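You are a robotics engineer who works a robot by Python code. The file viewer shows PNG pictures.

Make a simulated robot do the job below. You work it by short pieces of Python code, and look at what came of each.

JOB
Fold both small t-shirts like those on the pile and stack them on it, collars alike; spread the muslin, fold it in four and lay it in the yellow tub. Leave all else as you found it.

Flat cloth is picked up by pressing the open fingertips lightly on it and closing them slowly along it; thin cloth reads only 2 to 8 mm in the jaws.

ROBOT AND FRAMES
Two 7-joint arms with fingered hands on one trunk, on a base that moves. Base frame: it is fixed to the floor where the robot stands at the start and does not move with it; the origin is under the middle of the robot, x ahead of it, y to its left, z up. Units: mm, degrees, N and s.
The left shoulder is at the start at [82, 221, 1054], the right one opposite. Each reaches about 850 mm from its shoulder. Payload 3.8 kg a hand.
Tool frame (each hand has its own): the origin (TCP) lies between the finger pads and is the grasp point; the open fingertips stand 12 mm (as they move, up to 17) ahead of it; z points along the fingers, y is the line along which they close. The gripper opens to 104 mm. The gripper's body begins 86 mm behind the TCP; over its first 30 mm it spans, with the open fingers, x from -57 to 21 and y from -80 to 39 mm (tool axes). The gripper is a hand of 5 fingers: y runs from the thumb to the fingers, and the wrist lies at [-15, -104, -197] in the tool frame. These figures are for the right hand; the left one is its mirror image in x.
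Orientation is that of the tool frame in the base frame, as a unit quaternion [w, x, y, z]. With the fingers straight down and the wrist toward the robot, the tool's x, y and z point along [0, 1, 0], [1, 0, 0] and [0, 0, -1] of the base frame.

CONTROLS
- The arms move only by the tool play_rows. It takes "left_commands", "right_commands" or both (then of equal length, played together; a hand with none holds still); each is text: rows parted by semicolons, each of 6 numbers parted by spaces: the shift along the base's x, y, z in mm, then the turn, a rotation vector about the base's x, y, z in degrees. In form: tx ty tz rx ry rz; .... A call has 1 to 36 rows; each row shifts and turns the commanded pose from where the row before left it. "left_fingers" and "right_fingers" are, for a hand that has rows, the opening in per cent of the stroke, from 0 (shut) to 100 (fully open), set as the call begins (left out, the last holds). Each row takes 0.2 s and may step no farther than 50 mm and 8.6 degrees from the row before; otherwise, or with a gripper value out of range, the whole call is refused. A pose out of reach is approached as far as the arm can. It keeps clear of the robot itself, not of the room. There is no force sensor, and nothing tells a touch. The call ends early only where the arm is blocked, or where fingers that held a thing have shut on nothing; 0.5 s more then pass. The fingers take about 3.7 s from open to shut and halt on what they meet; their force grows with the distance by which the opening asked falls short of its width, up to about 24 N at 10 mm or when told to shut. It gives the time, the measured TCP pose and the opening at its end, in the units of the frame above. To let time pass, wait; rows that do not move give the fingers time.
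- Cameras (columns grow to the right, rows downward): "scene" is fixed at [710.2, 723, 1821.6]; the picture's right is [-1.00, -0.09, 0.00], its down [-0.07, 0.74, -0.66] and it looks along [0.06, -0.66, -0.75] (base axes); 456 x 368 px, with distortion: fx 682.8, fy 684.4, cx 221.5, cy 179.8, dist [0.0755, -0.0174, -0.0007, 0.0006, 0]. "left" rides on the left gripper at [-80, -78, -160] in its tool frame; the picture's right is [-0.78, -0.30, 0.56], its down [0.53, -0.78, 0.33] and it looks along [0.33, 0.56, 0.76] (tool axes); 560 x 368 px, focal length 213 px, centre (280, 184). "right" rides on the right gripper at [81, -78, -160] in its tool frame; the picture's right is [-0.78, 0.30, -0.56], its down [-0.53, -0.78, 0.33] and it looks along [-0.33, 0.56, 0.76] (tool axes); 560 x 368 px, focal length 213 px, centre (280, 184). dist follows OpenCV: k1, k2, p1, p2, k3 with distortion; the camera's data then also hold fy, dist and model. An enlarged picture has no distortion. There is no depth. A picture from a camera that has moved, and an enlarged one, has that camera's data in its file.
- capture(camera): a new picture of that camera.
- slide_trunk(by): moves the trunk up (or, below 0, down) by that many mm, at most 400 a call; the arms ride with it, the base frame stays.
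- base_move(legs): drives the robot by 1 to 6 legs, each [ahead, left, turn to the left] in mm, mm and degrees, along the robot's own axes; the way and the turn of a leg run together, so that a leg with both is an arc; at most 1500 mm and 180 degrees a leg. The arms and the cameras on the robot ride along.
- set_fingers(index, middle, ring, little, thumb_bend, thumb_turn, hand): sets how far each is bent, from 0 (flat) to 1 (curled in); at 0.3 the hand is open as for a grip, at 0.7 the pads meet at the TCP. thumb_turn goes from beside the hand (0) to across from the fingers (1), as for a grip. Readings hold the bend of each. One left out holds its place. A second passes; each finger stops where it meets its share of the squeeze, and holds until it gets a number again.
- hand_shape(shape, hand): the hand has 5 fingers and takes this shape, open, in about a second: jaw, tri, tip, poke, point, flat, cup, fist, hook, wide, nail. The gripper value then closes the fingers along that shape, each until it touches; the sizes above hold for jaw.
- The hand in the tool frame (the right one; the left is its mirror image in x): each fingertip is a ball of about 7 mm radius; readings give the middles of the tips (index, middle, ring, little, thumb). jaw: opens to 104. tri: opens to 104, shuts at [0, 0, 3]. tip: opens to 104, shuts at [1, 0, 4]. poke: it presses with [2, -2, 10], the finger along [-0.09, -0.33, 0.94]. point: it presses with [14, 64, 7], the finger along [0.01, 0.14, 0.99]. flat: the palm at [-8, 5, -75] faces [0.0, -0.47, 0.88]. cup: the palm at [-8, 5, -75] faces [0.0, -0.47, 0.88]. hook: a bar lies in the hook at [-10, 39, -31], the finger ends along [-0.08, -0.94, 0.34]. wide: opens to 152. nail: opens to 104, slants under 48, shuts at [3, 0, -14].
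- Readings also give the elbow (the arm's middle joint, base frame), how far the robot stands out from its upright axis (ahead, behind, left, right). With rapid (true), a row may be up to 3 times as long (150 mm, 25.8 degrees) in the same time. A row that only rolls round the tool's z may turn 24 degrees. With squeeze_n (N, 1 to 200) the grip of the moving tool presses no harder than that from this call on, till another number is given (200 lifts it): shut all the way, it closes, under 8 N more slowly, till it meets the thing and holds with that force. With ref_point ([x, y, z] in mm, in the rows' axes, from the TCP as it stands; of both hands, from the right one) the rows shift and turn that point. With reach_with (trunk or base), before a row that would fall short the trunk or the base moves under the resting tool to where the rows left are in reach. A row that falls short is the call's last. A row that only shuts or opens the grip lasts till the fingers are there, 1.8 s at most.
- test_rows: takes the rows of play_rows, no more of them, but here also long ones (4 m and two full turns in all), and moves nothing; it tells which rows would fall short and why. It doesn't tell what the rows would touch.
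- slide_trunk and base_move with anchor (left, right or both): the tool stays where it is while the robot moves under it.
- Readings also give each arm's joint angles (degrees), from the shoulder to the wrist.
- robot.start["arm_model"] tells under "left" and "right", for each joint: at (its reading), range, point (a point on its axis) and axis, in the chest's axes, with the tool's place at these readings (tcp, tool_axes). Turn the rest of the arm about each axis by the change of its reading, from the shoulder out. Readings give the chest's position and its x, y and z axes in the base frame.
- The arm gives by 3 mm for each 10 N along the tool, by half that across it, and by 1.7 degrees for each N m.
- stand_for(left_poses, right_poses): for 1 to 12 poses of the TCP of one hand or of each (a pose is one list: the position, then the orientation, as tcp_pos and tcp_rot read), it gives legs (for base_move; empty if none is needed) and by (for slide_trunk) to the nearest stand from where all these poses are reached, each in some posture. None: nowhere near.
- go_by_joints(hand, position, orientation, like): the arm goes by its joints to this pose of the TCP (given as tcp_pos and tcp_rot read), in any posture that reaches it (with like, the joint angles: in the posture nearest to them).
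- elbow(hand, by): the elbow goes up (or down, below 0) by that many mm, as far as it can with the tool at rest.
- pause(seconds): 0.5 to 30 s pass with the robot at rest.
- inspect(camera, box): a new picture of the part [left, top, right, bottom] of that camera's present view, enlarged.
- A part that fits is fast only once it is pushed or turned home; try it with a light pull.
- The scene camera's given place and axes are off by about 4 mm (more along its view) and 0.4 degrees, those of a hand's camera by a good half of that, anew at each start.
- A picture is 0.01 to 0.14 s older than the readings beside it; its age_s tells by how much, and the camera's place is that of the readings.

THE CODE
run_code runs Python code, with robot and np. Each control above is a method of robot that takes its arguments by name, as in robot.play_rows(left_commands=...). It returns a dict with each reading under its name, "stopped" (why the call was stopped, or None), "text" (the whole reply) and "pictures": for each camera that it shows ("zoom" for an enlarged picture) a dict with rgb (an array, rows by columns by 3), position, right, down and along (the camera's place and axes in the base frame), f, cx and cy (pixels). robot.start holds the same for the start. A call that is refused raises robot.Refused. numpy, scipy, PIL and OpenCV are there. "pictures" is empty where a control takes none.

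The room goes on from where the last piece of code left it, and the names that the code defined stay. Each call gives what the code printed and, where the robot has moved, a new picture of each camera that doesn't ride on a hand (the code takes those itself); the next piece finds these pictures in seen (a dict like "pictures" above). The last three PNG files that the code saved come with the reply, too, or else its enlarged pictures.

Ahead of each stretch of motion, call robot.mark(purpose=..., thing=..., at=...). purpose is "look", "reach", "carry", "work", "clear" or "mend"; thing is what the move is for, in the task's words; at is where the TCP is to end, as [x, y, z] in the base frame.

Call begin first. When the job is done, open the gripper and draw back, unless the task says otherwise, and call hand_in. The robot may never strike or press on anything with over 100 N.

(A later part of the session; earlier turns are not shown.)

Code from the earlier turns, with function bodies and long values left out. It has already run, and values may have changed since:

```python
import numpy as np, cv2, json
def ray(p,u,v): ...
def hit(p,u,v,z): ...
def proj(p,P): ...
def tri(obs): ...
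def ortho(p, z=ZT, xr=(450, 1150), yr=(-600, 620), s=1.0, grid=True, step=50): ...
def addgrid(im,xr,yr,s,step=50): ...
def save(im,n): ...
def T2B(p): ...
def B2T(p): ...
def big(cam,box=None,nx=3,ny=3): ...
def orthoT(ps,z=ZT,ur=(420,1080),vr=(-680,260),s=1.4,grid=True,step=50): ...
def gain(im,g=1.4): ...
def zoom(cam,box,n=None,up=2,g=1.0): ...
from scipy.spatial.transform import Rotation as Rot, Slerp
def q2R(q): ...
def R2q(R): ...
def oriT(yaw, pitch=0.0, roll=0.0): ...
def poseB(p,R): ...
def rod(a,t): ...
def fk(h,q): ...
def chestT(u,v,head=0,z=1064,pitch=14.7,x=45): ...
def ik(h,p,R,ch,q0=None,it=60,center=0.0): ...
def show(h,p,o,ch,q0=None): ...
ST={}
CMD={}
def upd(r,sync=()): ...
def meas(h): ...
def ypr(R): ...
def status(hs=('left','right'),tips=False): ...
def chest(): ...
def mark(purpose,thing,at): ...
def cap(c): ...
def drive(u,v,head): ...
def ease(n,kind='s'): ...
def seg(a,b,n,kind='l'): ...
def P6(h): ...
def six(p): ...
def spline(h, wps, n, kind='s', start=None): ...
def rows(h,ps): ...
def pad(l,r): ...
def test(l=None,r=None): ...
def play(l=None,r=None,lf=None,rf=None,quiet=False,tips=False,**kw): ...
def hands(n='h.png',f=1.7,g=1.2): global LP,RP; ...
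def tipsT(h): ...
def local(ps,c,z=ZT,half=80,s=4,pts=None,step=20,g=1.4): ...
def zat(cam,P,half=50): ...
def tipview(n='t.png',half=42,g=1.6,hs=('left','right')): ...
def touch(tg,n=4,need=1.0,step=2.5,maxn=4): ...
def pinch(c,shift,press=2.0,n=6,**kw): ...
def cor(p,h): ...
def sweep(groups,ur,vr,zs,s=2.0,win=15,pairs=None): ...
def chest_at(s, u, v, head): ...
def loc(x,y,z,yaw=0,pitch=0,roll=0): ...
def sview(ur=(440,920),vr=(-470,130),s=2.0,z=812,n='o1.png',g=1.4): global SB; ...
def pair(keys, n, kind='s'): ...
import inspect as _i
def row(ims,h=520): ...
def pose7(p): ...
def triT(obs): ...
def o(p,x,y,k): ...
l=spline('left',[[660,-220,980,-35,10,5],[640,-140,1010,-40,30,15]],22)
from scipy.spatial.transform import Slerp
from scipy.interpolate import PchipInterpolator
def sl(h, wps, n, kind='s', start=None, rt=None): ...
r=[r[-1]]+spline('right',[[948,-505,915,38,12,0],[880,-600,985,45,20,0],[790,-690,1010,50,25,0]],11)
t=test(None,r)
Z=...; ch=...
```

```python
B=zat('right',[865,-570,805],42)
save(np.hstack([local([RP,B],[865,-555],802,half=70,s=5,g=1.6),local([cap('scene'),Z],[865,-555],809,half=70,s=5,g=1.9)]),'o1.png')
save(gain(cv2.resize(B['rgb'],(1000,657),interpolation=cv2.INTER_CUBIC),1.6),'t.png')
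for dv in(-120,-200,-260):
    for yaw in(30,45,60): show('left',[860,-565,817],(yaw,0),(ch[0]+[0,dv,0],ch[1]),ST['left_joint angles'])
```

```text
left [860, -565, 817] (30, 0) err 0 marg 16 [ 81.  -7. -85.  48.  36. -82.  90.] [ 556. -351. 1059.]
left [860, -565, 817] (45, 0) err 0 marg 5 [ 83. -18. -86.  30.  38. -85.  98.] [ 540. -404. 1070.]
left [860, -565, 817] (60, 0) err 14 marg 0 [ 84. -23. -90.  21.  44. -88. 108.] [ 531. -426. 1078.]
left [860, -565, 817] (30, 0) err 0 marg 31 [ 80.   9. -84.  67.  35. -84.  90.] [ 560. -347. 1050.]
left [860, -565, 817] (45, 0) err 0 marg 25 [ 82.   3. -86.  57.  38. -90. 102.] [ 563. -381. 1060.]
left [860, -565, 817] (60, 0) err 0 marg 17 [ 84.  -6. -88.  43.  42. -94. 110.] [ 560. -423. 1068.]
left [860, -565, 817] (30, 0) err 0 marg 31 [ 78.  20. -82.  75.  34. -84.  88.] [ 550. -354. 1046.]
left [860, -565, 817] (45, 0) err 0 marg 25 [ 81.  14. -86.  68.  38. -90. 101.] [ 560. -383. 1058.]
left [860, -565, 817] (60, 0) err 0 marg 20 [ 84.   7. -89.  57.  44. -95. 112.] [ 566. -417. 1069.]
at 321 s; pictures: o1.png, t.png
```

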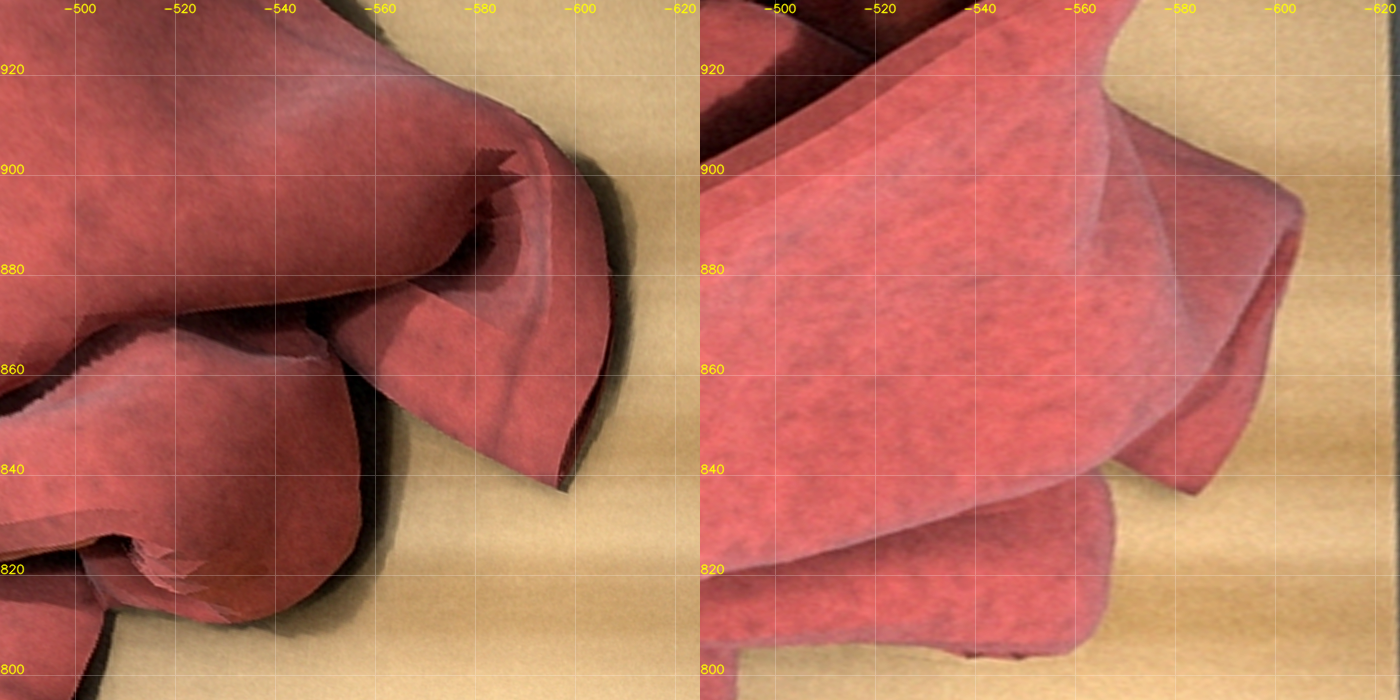

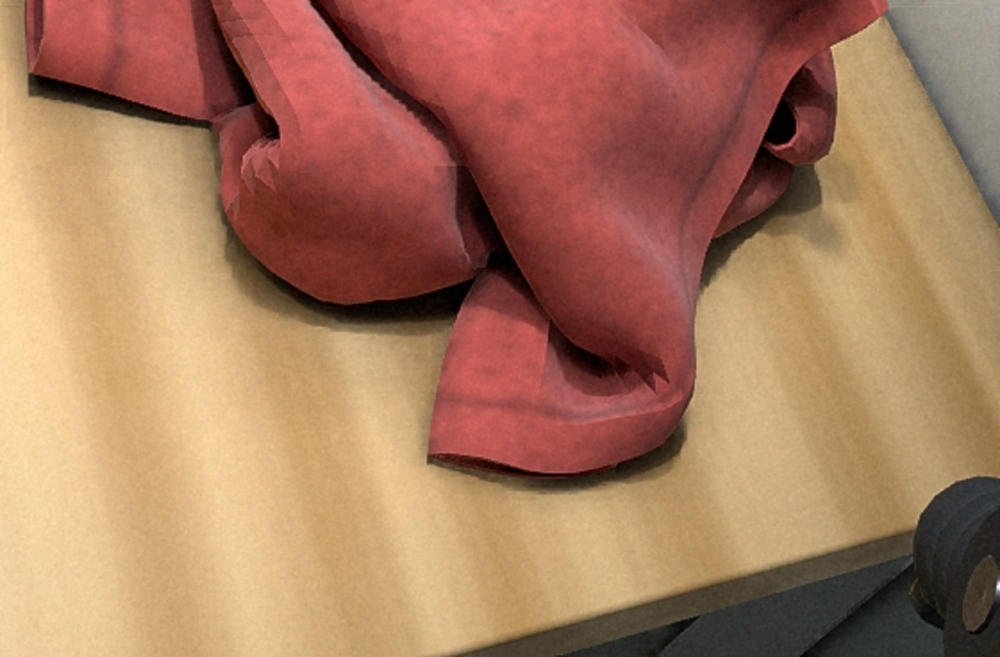

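```python
mark('reach','red t-shirt: near hem corner',[850,-593,842])
upd(robot.base_move(legs=[drive(229,-510,0)]),('left','right')); status()
l=spline('left',[[790,-530,945,0,0,3],[842,-590,880,18,0,6],[846,-595,846,20,0,6]],12)
t=test(l,None)
if t['text'].startswith('every'):
    play(l,None,lf=21,tips=True)
    A=zat('left',[850,-590,810],70); B=zat('right',[850,-590,810],40); 
    save(np.hstack([local([cap('left'),A],[860,-580],810,half=70,s=5,g=1.6,pts=tipsT('left')),local([cap('right'),B],[860,-580],802,half=70,s=5,g=1.6)]),'o1.png')
```

```text
t 323.2 stopped None base [ 230. -515.] 0.2 chest [ 243. -516. 1147.] [-220.0, 237.0]
  left [ 702.4 -428.7  960.6] [-28.7  -0.2  -1.9] dev [0. 0. 0.] w 26.3 q [ 78.  53. -65. 124.  63. -74.  40.] elb [ 470.  -76. 1083.]
  right [ 789.2 -820.3 1008.8] [49.9 24.9  0.2] dev [0. 0. 0.] w 30.8 q [ 44.  69. -22.  94. 114. -57. -44.] elb [  369. -1004.  1064.]
left 12 max step 31.4 mm 5.9 deg
every row is in reach
left fingertips at the last pose, as now bent (base frame): [[996.0, -333.0, 841.0], [986.0, -319.0, 843.0], [977.0, -307.0, 849.0], [970.0, -294.0, 862.0], [958.0, -353.0, 843.0]]
t 326.1 stopped None base [ 230. -515.] 0.2 chest [ 242. -514. 1147.] [-220.0, 237.0]
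  left [ 846.  -593.3  846.3] [19.7 -0.   6. ] dev [0.  1.7 0.3] w 24.1 q [ 84.  -9. -85.  50.  37. -85.  80.] elb [ 558. -368. 1073.]
    tips [[-6.5, 16.7, 4.2], [11.1, 18.1, 4.7], [27.0, 18.6, -0.1], [42.3, 20.7, -12.2], [0.8, -18.6, 2.2]] [0.62, 0.62, 0.62, 0.61, 0.6, 1.0]
at 326 s; pictures: scene, o1.png
```

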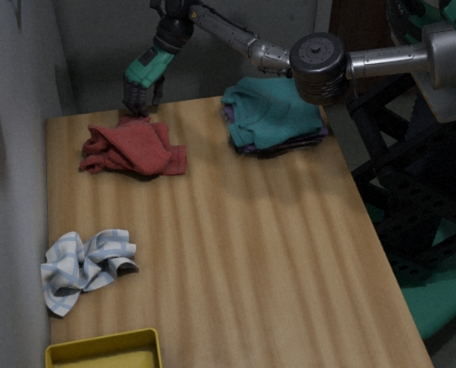

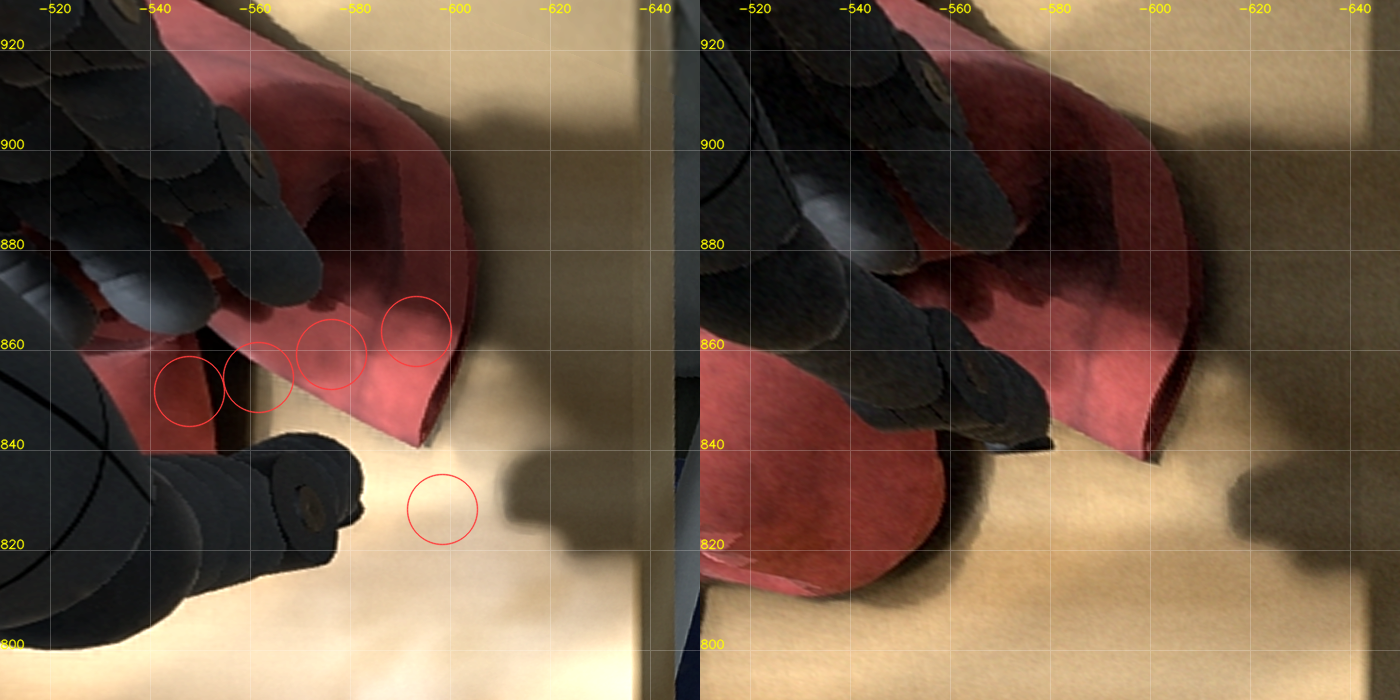

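```python
l=spline('left',[[849,-594,830,20,0,5],[861,-590,825,20,0,4]],5); play(l,None,quiet=True)
c=touch(dict(left=[861,-590,817,20,0,4]),n=2,need=1.5,step=2.5,maxn=3)
tipview('t.png',55,hs=('left',))
B=zat('right',[855,-590,815],30); save(gain(cv2.resize(B['rgb'],(1000,657),interpolation=cv2.INTER_CUBIC),2),'o1.png')
```

```text
touch {'left': (np.float64(817.0), np.float64(0.7))} None
touch {'left': (np.float64(814.5), np.float64(1.6))} None
at 329 s; pictures: scene, t.png, o1.png
```

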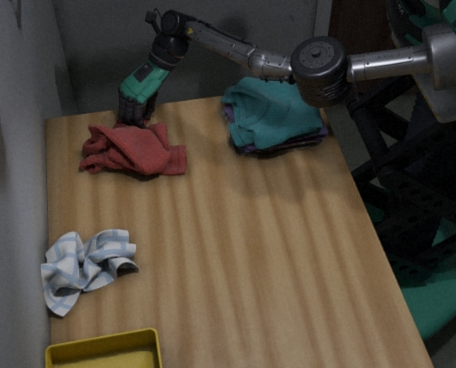

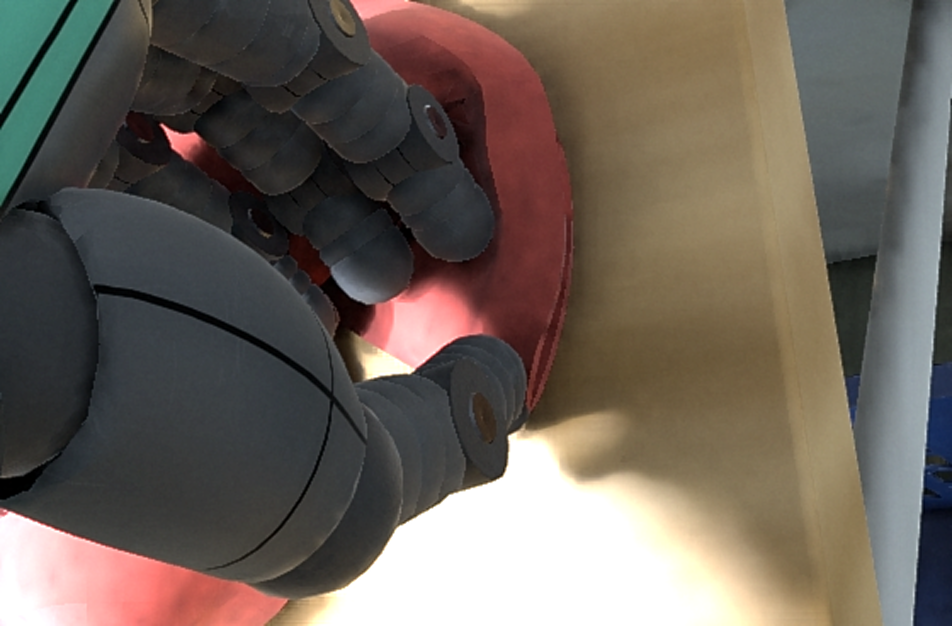

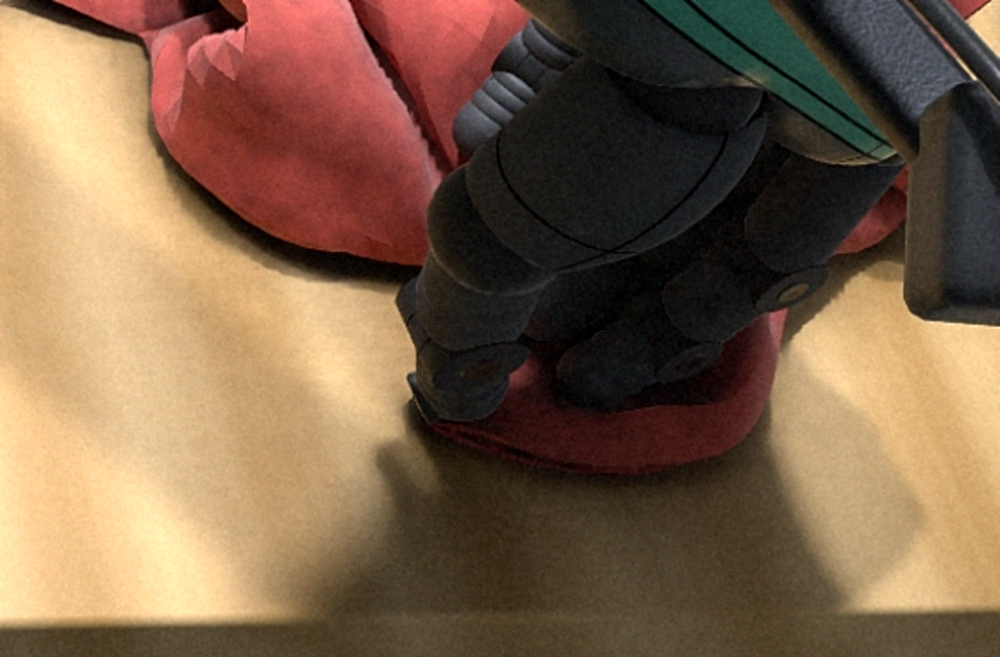

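```python
mark('work','red t-shirt: lift by the hem corner',[850,-590,880])
pinch(c,dict(left=[0,0]),press=2.5,squeeze_n=18)
l=spline('left',[[856,-592,835,20,0,3],[845,-590,885,16,3,0]],5); play(l,None,tips=True)
tipview('t.png',80,hs=('left',))
B=zat('right',[860,-570,850],55); save(gain(cv2.resize(B['rgb'],(1000,657),interpolation=cv2.INTER_CUBIC),2),'o1.png')
```

```text
t 330.9 stopped stopped in row 4 (left hand): the held thing left the tool; the commanded pose is now the measured one base [ 230. -515.] 0.2 chest [ 242. -514. 1147.] [-220.0, 237.0]
  left [ 862.2 -587.8  818.2] [19.9  0.2  3.6] dev [1.2 2.2 4.6] w 0.0 q [ 81. -10. -85.  45.  35. -79.  80.] elb [ 554. -371. 1060.]
    tips [[-6.5, 5.3, 4.6], [11.5, 0.6, 4.4], [28.1, -0.7, 0.3], [43.2, 1.4, -12.0], [0.6, -4.7, 4.4]] [0.69, 0.71, 0.72, 0.72, 0.32, 1.0]
clock: 330.9
left_tcp_pos: [989.7, -330.8, 818.2]
left_tcp_rot: [-0.027, 0.456, 0.889, 0.016]
left_grip_width: 0.0
left_shape: jaw
left_bend: [0.69, 0.71, 0.72, 0.72, 0.32, 1.0]
left_fingertips: [[-6.5, 5.3, 4.6], [11.5, 0.6, 4.4], [28.1, -0.7, 0.3], [43.2, 1.4, -12.0], [0.6, -4.7, 4.4]]
left_joint angles: [81.3, -9.5, -84.7, 45.3, 34.8, -78.9, 79.7]
left_elbow: [633.9, -205.9, 1060.0]
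right_tcp_pos: [982.0, -572.7, 1009.4]
right_tcp_rot: [0.044, 0.205, 0.955, 0.21]
right_grip_width: 30.8
right_shape: jaw
right_bend: [0.58, 0.58, 0.58, 0.58, 0.59, 1.0]
right_fingertips: [[5.6, 23.4, 3.9], [-10
t 332.4 stopped None base [ 230. -515.] 0.2 chest [ 242. -514. 1147.] [-220.0, 237.0]
  left [ 845.4 -587.5  888. ] [15.9  3.1 -0.2] dev [0.4 2.5 3. ] w 0.0 q [ 86.   1. -83.  67.  36. -85.  83.] elb [ 568. -317. 1081.]
    tips [[-5.6, 4.5, 4.7], [11.2, 3.2, 3.8], [28.5, 3.3, -0.2], [43.2, 5.3, -12.8], [1.0, -4.4, 2.9]] [0.68, 0.71, 0.71, 0.71, 0.7, 1.0]
at 335 s; pictures: scene, t.png, o1.png
```

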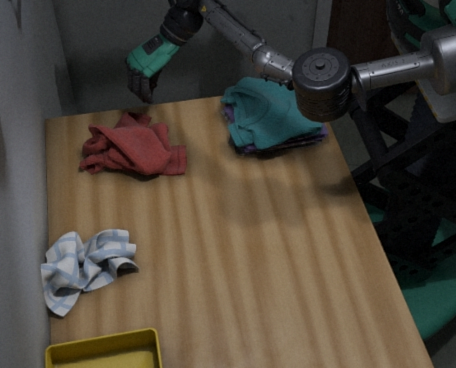

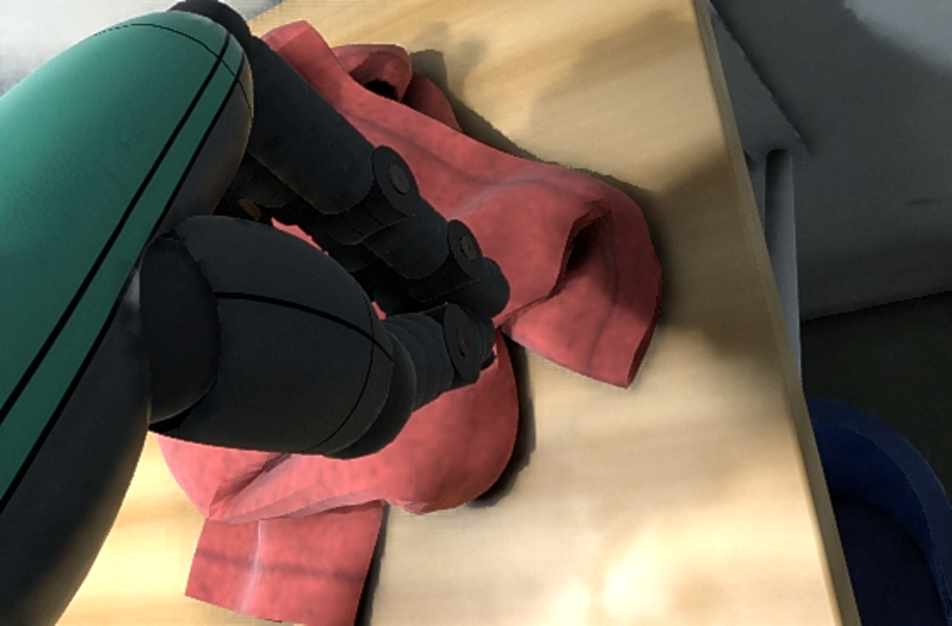

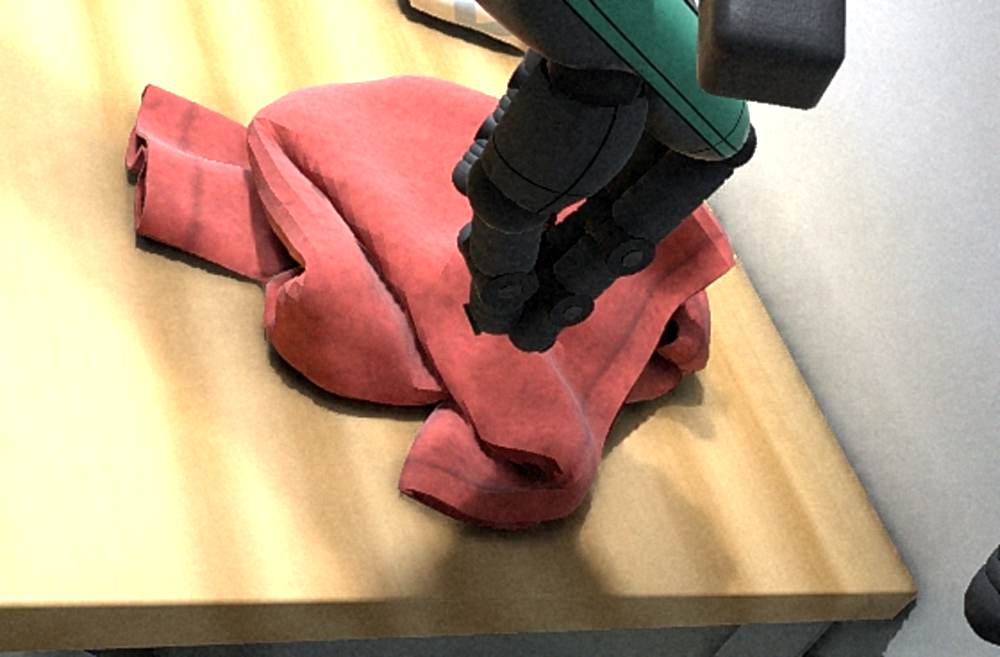

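```python
CMD['left']=meas('left')
A=zat('left',[862,-585,812],45); B=zat('right',[862,-585,812],26); Z=zat('scene',[862,-585,815],20)
save(np.hstack([local([cap('left'),A],[870,-580],810,half=60,s=5.5,g=1.6),local([cap('right'),B],[870,-580],802,half=60,s=5.5,g=1.6)]),'o1.png')
save(np.vstack([gain(cv2.resize(x['rgb'],(900,600),interpolation=cv2.INTER_CUBIC),1.7) for x in(B,Z)]),'t.png')
```

```text
at 338 s; pictures: o1.png, t.png
```

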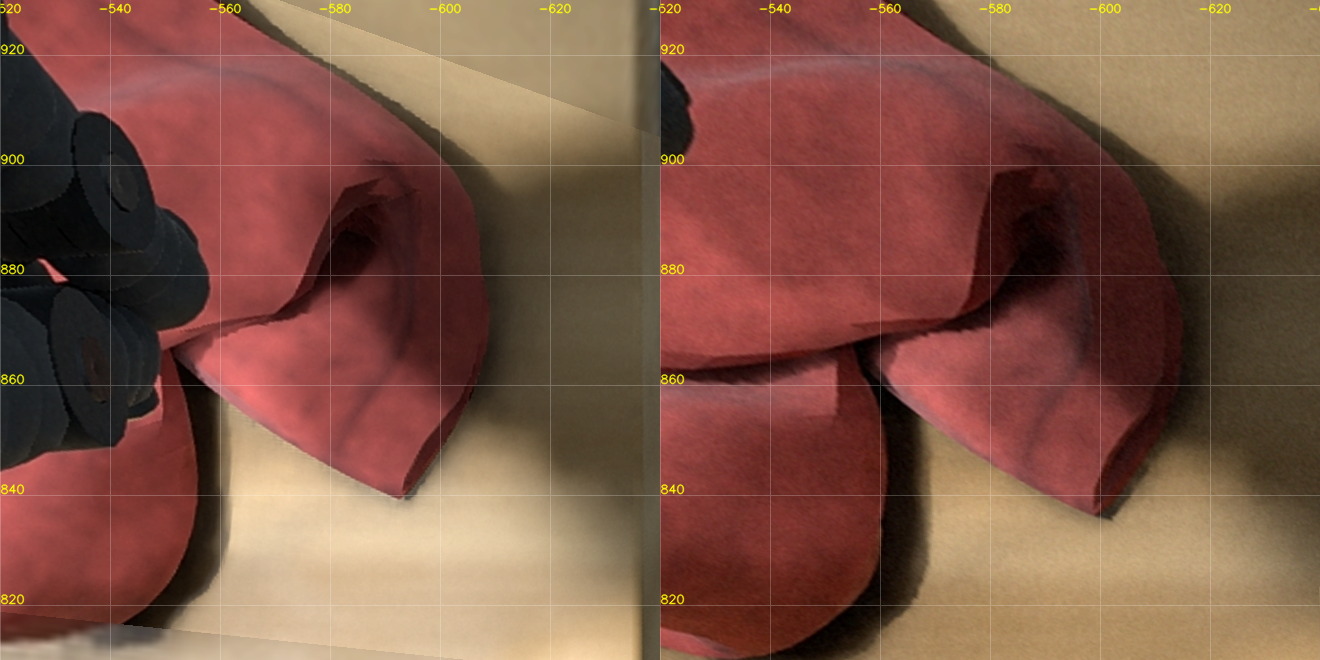

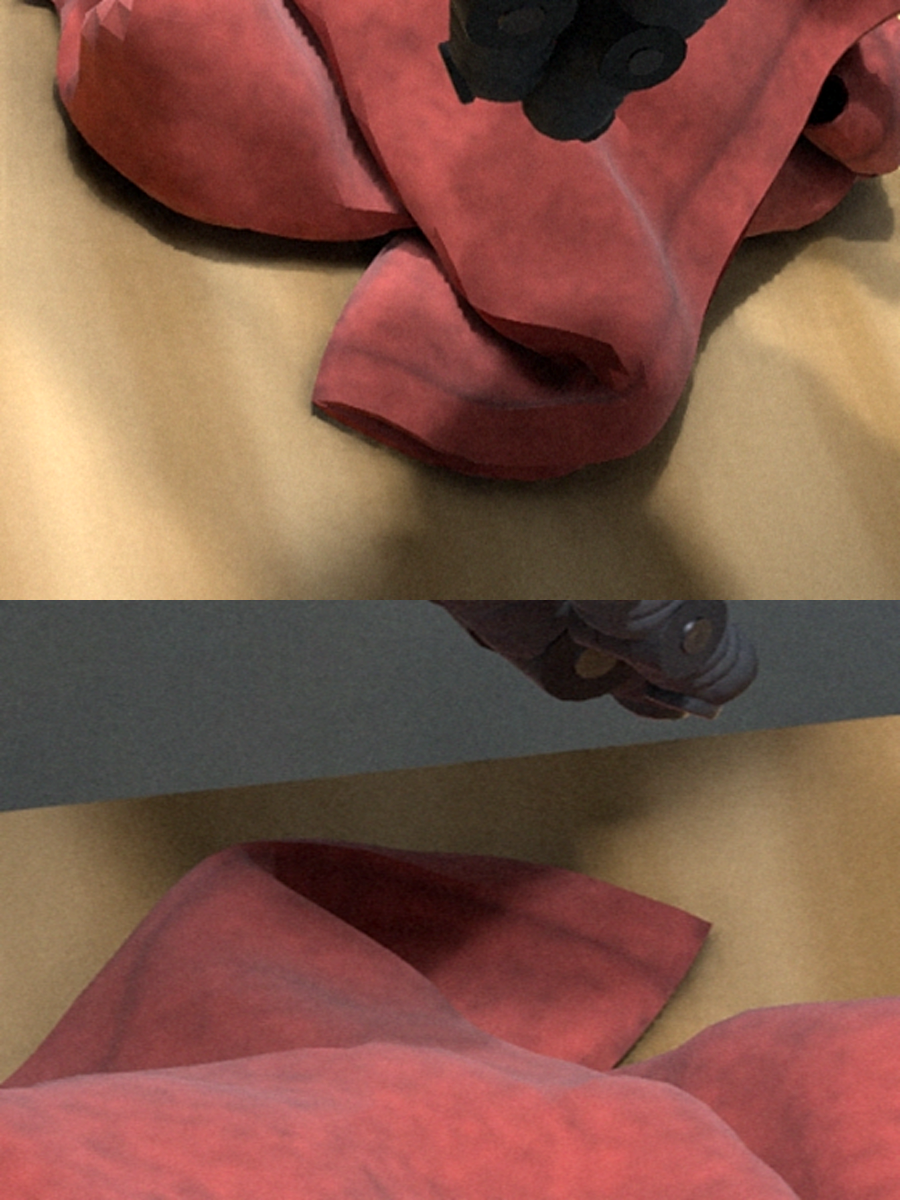

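```python
mark('mend','red t-shirt: draw the hem corner out and pinch anew',[843,-585,816])
l=spline('left',[[852,-589,850,18,2,2],[853,-589,824,18,2,2]],5); play(l,None,quiet=True)
c=touch(dict(left=[853,-589,815,18,2,2]),n=2,need=1.3,step=2,maxn=2)
z=c['left'][2]-2.0
l=seg(P6('left'),[824,-591,z,18,2,2],5,'s'); play(l,None,quiet=True)
l=spline('left',[[825,-591,z+10,18,4,2],[839,-586,z+12,18,4,2]],4); play(l,None,lf=32,tips=True)
A=zat('left',[840,-585,812],70); B=zat('right',[845,-585,812],36)
save(np.hstack([local([cap('left'),A],[850,-580],810,half=60,s=5.5,g=1.6,pts=tipsT('left')),local([cap('right'),B],[850,-580],802,half=60,s=5.5,g=1.6)]),'o1.png')
```

```text
touch {'left': (np.float64(815.0), np.float64(3.3))} None
t 343.6 stopped None base [ 230. -515.] 0.2 chest [ 242. -514. 1147.] [-220.0, 237.0]
  left [ 839.8 -586.2  828.7] [18.   4.   1.7] dev [ 0.8 -0.2  0.4] w 31.9 q [ 81.  -2. -88.  63.  32. -83.  87.] elb [ 561. -331. 1057.]
    tips [[-5.7, 23.6, 4.5], [10.8, 24.5, 4.2], [28.3, 24.2, -0.2], [43.1, 26.0, -12.2], [0.0, -25.4, 3.0]] [0.57, 0.57, 0.57, 0.57, 0.58, 1.0]
at 344 s; pictures: scene, o1.png
```

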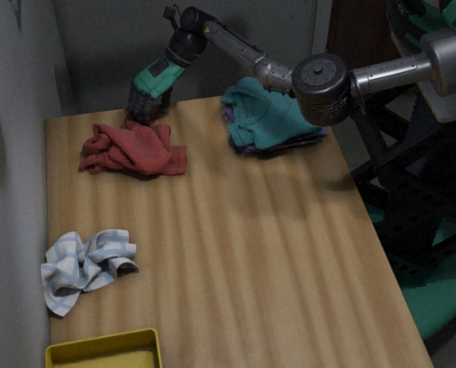

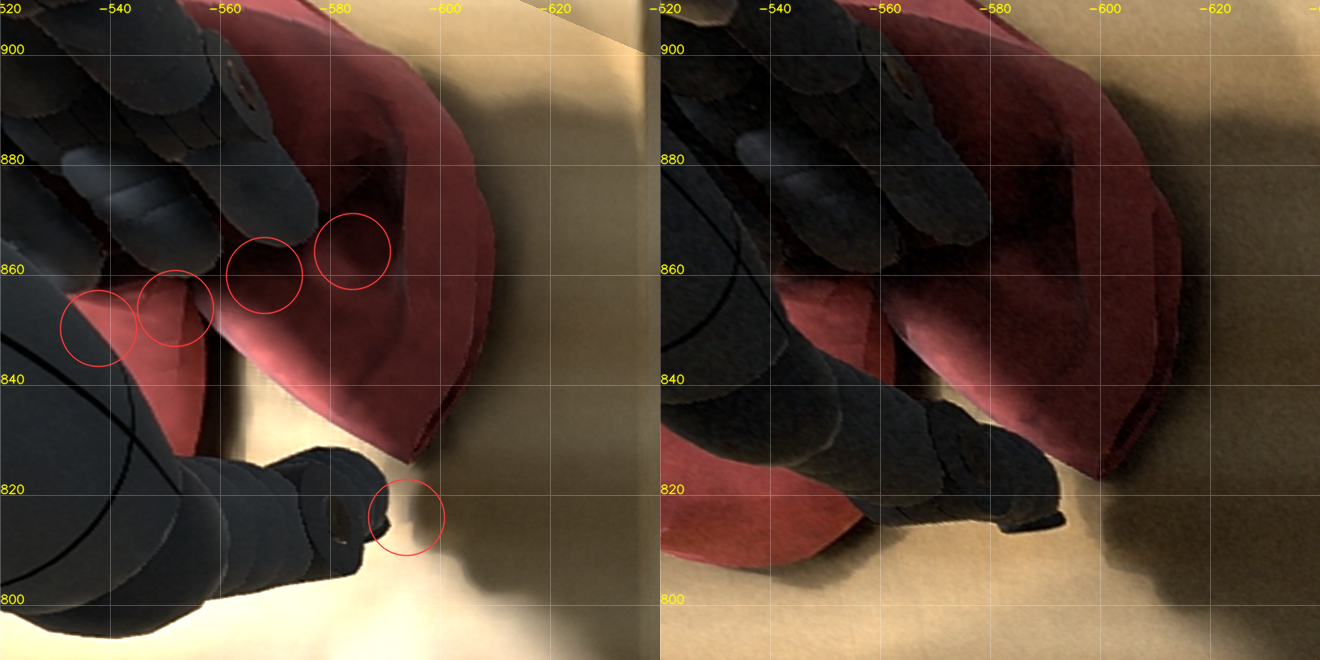

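```python
l=spline('left',[[855,-587,825,15,5,2]],3); play(l,None,quiet=True)
c=touch(dict(left=[856,-587,816,15,5,2]),n=2,need=2,step=2,maxn=3)
tipview('t.png',55,hs=('left',))
B=zat('right',[850,-590,815],30); save(gain(cv2.resize(B['rgb'],(1000,657),interpolation=cv2.INTER_CUBIC),2),'o1.png')
```

```text
touch {'left': (np.float64(816.0), np.float64(2.7))} None
at 346 s; pictures: scene, t.png, o1.png
```

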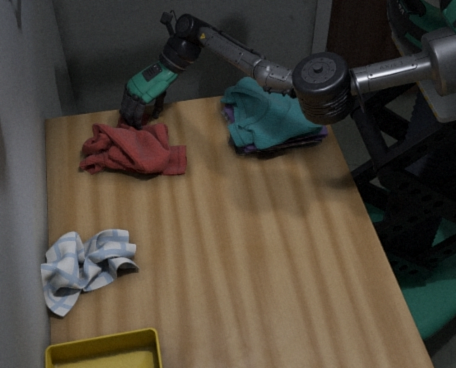

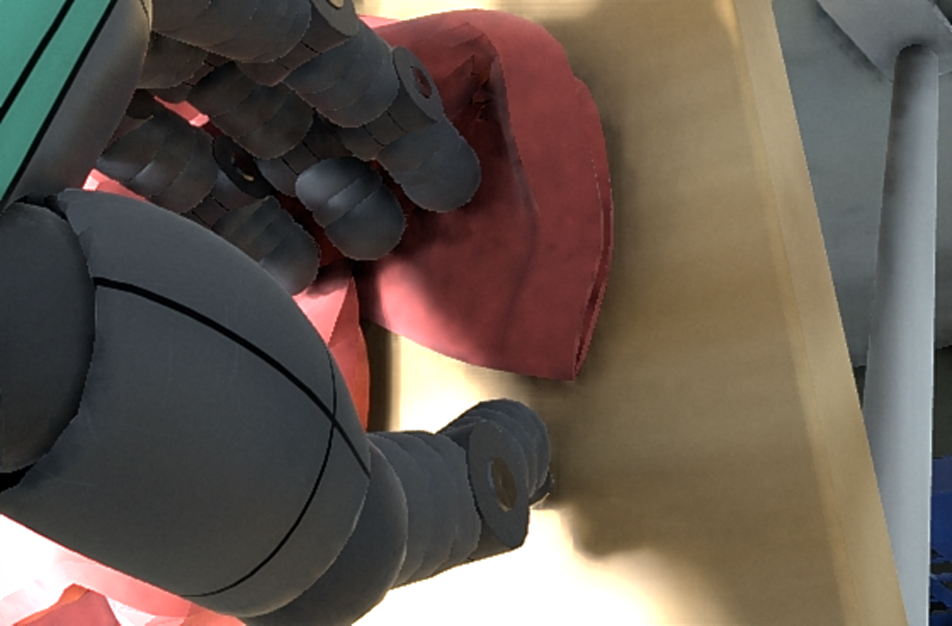

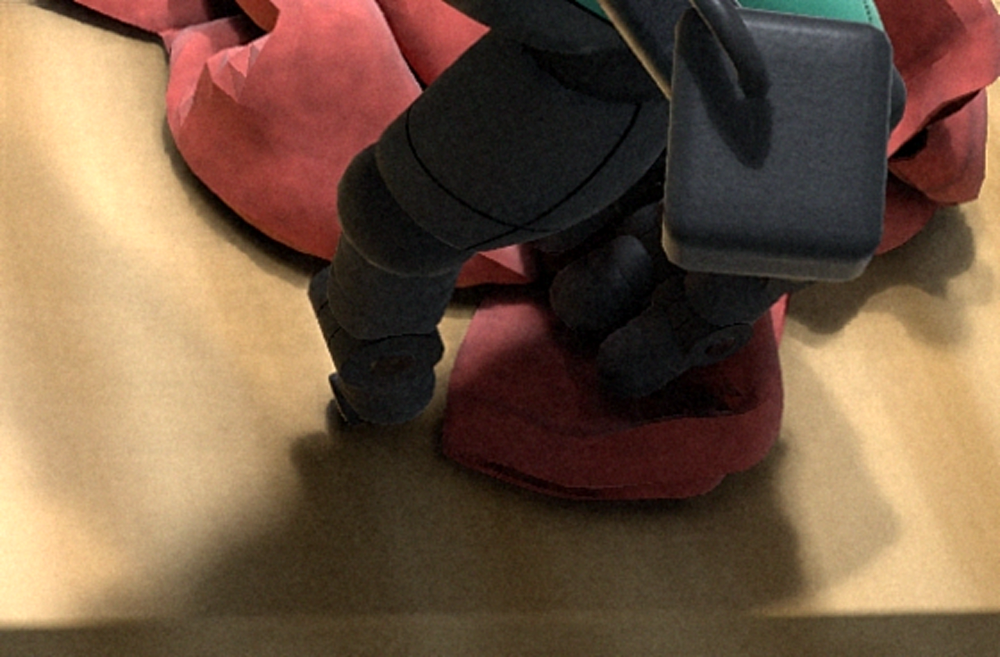

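```python
l=spline('left',[[853,-588,830,15,14,2],[856,-588,836,15,24,2]],4); play(l,None,tips=True)
A=zat('left',[845,-585,812],70); B=zat('right',[845,-585,812],36)
save(np.hstack([local([cap('left'),A],[850,-580],810,half=60,s=5.5,g=1.6,pts=tipsT('left')),local([cap('right'),B],[850,-580],802,half=60,s=5.5,g=1.6)]),'o1.png'); print(tipsT('left').round())
```

```text
t 346.7 stopped None base [ 230. -515.] 0.2 chest [ 242. -514. 1147.] [-220.0, 237.0]
  left [ 856.6 -587.9  836.1] [15.1 24.   2.2] dev [0.6 0.1 0.1] w 30.5 q [ 82.  -2. -98.  67.  15. -83.  98.] elb [ 559. -333. 1053.]
    tips [[-5.7, 23.6, 4.5], [10.8, 24.5, 4.2], [28.3, 24.2, -0.2], [43.1, 26.0, -12.2], [0.3, -24.6, 4.2]] [0.57, 0.57, 0.57, 0.57, 0.59, 1.0]
[[ 881. -587.  841.]
 [ 877. -571.  843.]
 [ 870. -555.  847.]
 [ 863. -542.  859.]
 [ 836. -593.  822.]]
at 347 s; pictures: scene, o1.png
```

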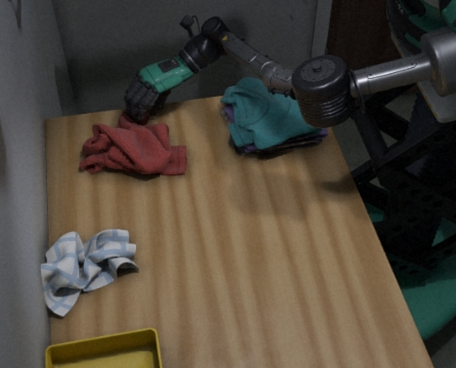

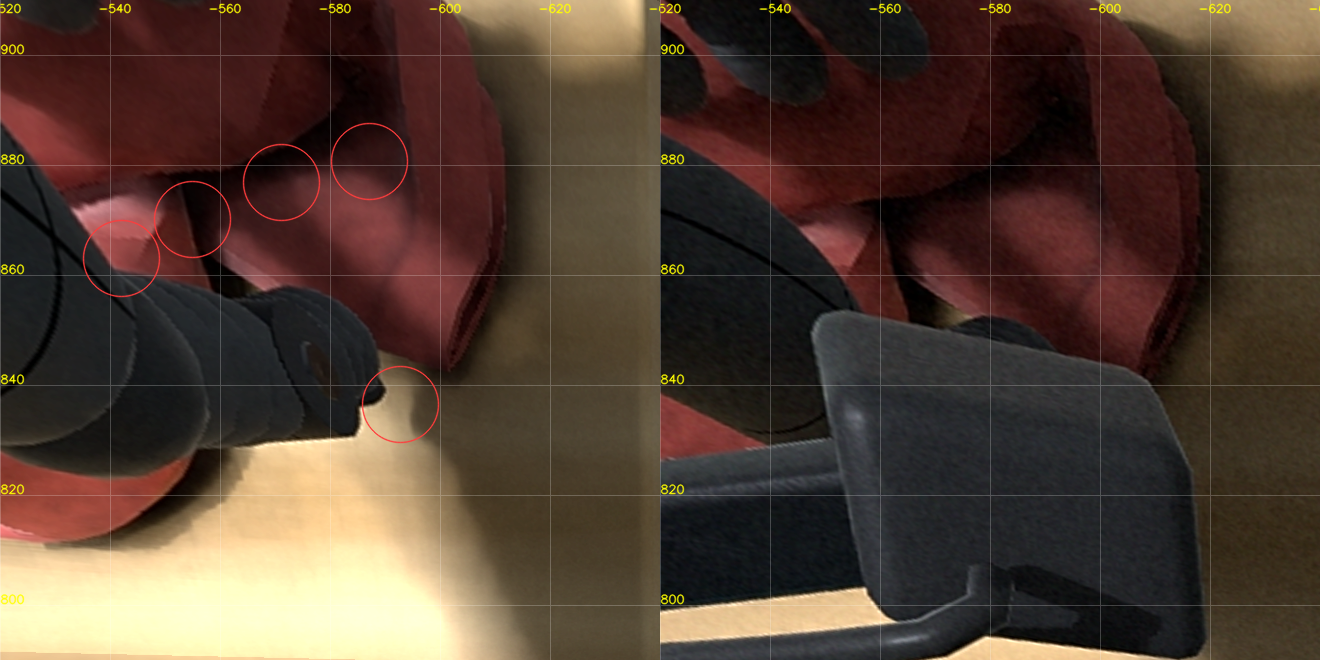

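```python
def bytip(tip,pt,yaw,pitch,roll=0):
    return np.r_[np.array(pt,float)-oriT(yaw,pitch,roll)@np.array(tip,float),yaw,pitch,roll]
th=[0.3,-24.6,4.2]
l=spline('left',[bytip(th,[853,-596,823],12,30,2),bytip(th,[853,-596,809.5],12,30,2)],5)
l+=seg(l[-1],bytip(th,[822,-593,809],12,28,2),5,'s')
l+=[bytip(th,[822,-593,809],12,p,2) for p in(24,18,12,7,4)]
t=test(l,None)
if t['text'].startswith('every'):
    play(l,None,tips=True); print(tipsT('left').round())
    tipview('t.png',60,hs=('left',))
    B=zat('right',[845,-590,815],32); save(gain(cv2.resize(B['rgb'],(1000,657),interpolation=cv2.INTER_CUBIC),2),'o1.png')
```

```text
left 15 max step 9.4 mm 6.0 deg
every row is in reach
left fingertips at the last pose, as now bent (base frame): [[999.0, -330.0, 812.0], [991.0, -315.0, 813.0], [983.0, -300.0, 817.0], [977.0, -287.0, 830.0], [953.0, -347.0, 809.0]]
t 350.2 stopped None base [ 230. -515.] 0.2 chest [ 242. -514. 1146.] [-220.0, 237.0]
  left [ 847.3 -588.8  820.1] [11.9  4.3  1.5] dev [ 1.5 -0.5  5.2] w 35.8 q [ 77.  -1. -82.  63.  26. -79.  79.] elb [ 555. -327. 1036.]
    tips [[-5.7, 23.6, 4.5], [10.8, 24.5, 4.2], [28.3, 24.2, -0.2], [43.1, 26.0, -12.2], [0.3, -29.9, 3.2]] [0.57, 0.57, 0.57, 0.57, 0.54, 1.0]
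[[ 872. -589.  817.]
 [ 869. -573.  818.]
 [ 865. -556.  823.]
 [ 863. -542.  835.]
 [ 818. -595.  815.]]
at 350 s; pictures: scene, t.png, o1.png
```

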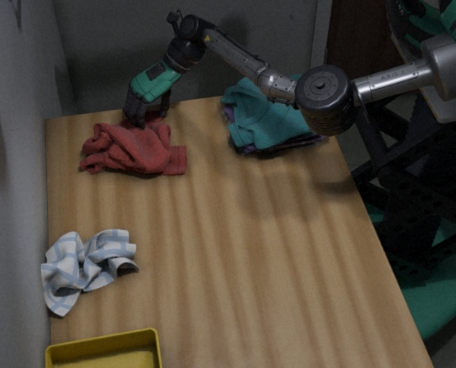

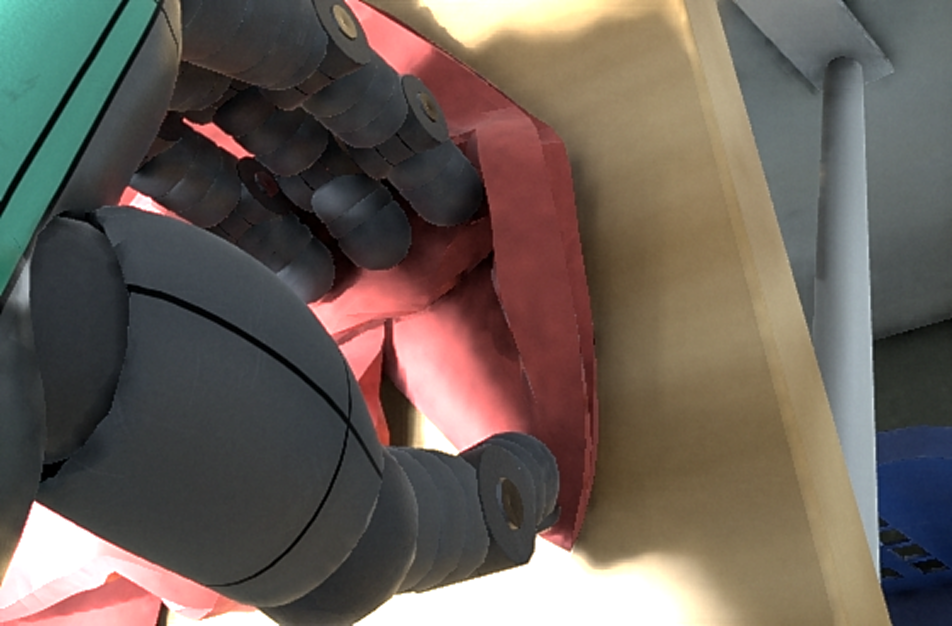

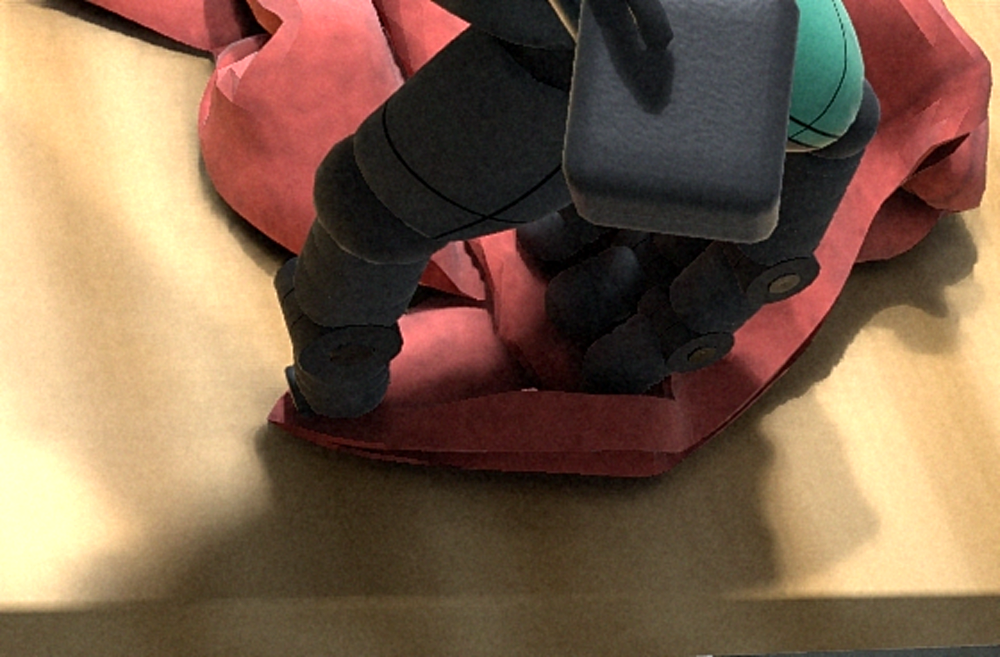

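```python
mark('work','red t-shirt: lift by the hem corner to let it hang',[800,-420,1300])
p=P6('left'); p[2]=819.5; q=p+[-6,-1,0,0,0,0]; p[2]-=2; q[2]-=2
play(seg(p,q,6)+[q]*2,None,lf=0,tips=True,squeeze_n=18)
l=spline('left',[[842,-588,845,12,4,2],[848,-575,915,8,8,0]],6); play(l,None,tips=True)
tipview('t.png',90,hs=('left',))
B=zat('right',[860,-560,870],60); save(gain(cv2.resize(B['rgb'],(1000,657),interpolation=cv2.INTER_CUBIC),1.8),'o1.png')
```

```text
t 352.4 stopped None base [ 230. -515.] 0.2 chest [ 242. -514. 1146.] [-220.0, 237.0]
  left [ 841.  -590.1  819.8] [11.9  4.1  1.8] dev [ 1.2 -0.7  2.3] w 3.4 q [ 77.  -0. -83.  65.  27. -80.  80.] elb [ 556. -324. 1038.]
    tips [[-6.4, 8.4, 3.7], [10.9, 4.8, 1.7], [28.4, 3.5, 0.8], [43.2, 3.5, -12.0], [-1.2, 0.8, -1.5]] [0.7, 0.71, 0.71, 0.71, 0.71, 1.0]
t 353.8 stopped stopped in row 5 (left hand): the held thing left the tool; the commanded pose is now the measured one base [ 230. -515.] 0.2 chest [ 243. -514. 1147.] [-219.0, 237.0]
  left [ 847.4 -579.2  898.3] [9.6 6.4 0.9] dev [ -0.6  -4.2 -16.7] w 0.0 q [ 83.   5. -79.  74.  30. -85.  76.] elb [ 566. -298. 1067.]
    tips [[-5.9, 5.1, 5.0], [10.5, 2.8, 4.0], [27.7, 4.4, 0.2], [43.2, 5.8, -11.5], [-0.2, -4.6, 2.9]] [0.68, 0.71, 0.71, 0.71, 0.7, 1.0]
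clock: 353.8
left_tcp_pos: [973.1, -326.6, 898.3]
left_tcp_rot: [0.023, 0.533, 0.844, 0.051]
left_grip_width: 0.0
left_shape: jaw
left_bend: [0.68, 0.71, 0.71, 0.71, 0.7, 1.0]
left_fingertips: [[-5.9, 5.1, 5.0], [10.5, 2.8, 4.0], [27.7, 4.4, 0.2], [43.2, 5.8, -11.5], [-0.2, -4.6, 2.9]]
left_joint angles: [82.8, 4.7, -79.2, 73.7, 29.9, -84.7, 76.5]
left_elbow: [626.2, -132.8, 1066.9]
right_tcp_pos: [982.0, -572.7, 1009.4]
right_tcp_rot: [0.044, 0.205, 0.955, 0.21]
right_grip_width: 30.8
right_shape: jaw
right_bend: [0.58, 0.58, 0.58, 0.58, 0.59, 1.0]
right_fingertips: [[5.6, 23.4, 3.9], [-10.4,
at 356 s; pictures: scene, t.png, o1.png
```

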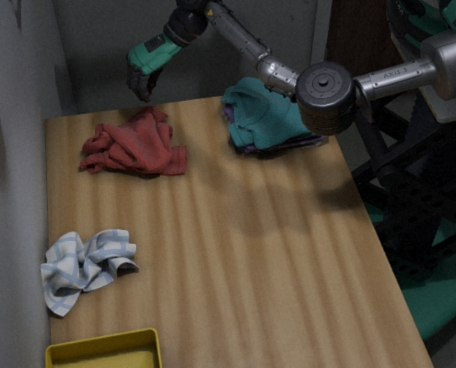

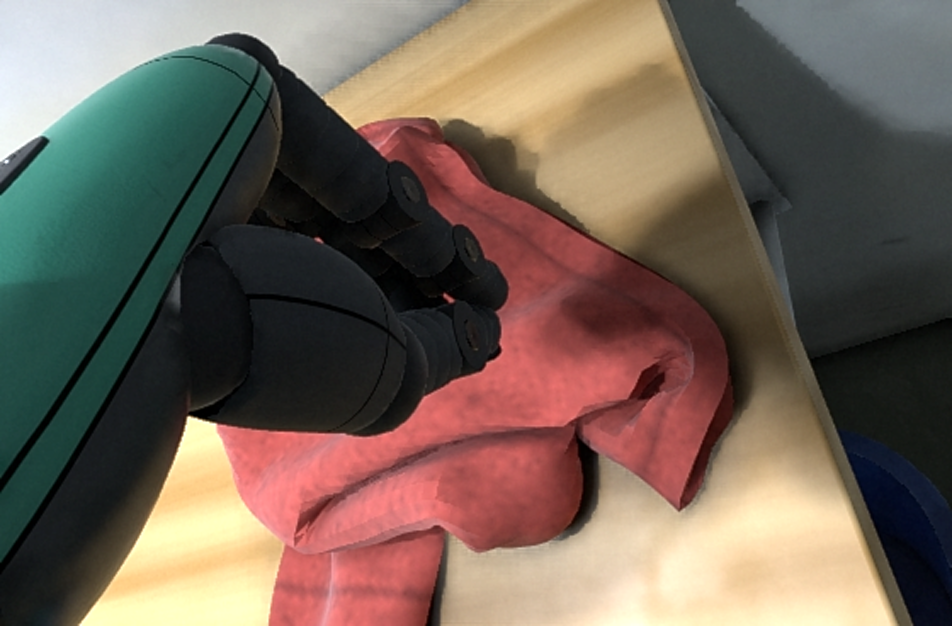

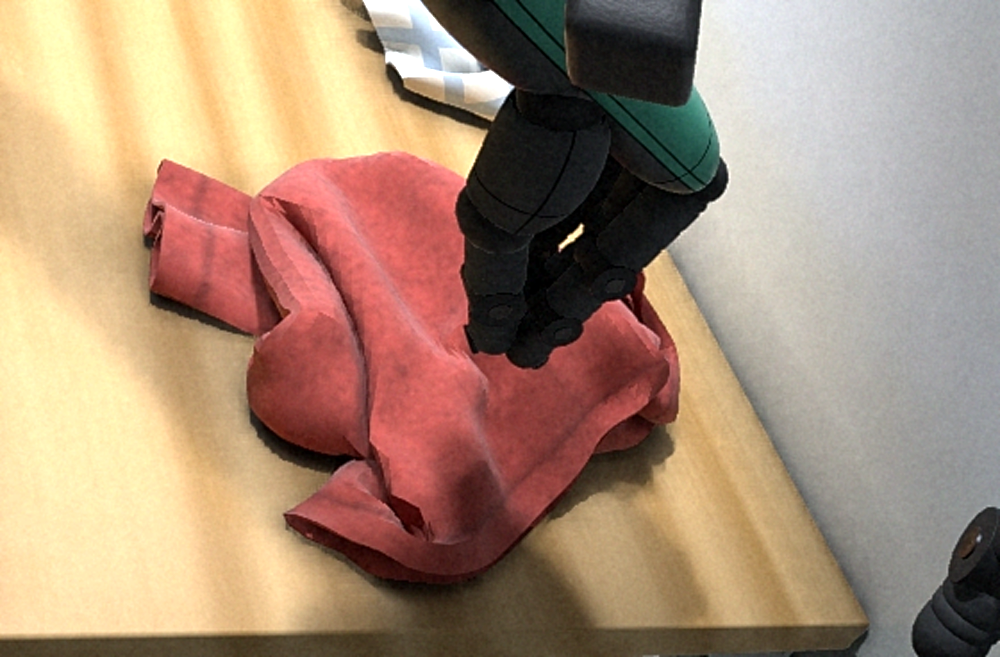

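```python
CMD['left']=meas('left')
Z=zat('scene',[900,-530,830],46); B=zat('right',[955,-510,840],30); B2=zat('right',[850,-590,815],30); A=zat('left',[850,-590,812],60)
save(gain(cv2.resize(Z['rgb'],None,fx=2.3,fy=2.3,interpolation=cv2.INTER_CUBIC),1.9),'t.png')
save(np.vstack([gain(cv2.resize(x['rgb'],(900,592),interpolation=cv2.INTER_CUBIC),1.7) for x in(B,B2)]),'h.png')
save(np.hstack([local([cap('left'),A],[860,-580],810,half=70,s=4.8,g=1.6),local([cap('right'),B2],[860,-580],802,half=70,s=4.8,g=1.6)]),'o1.png')
```

```text
at 364 s; pictures: t.png, h.png, o1.png
```

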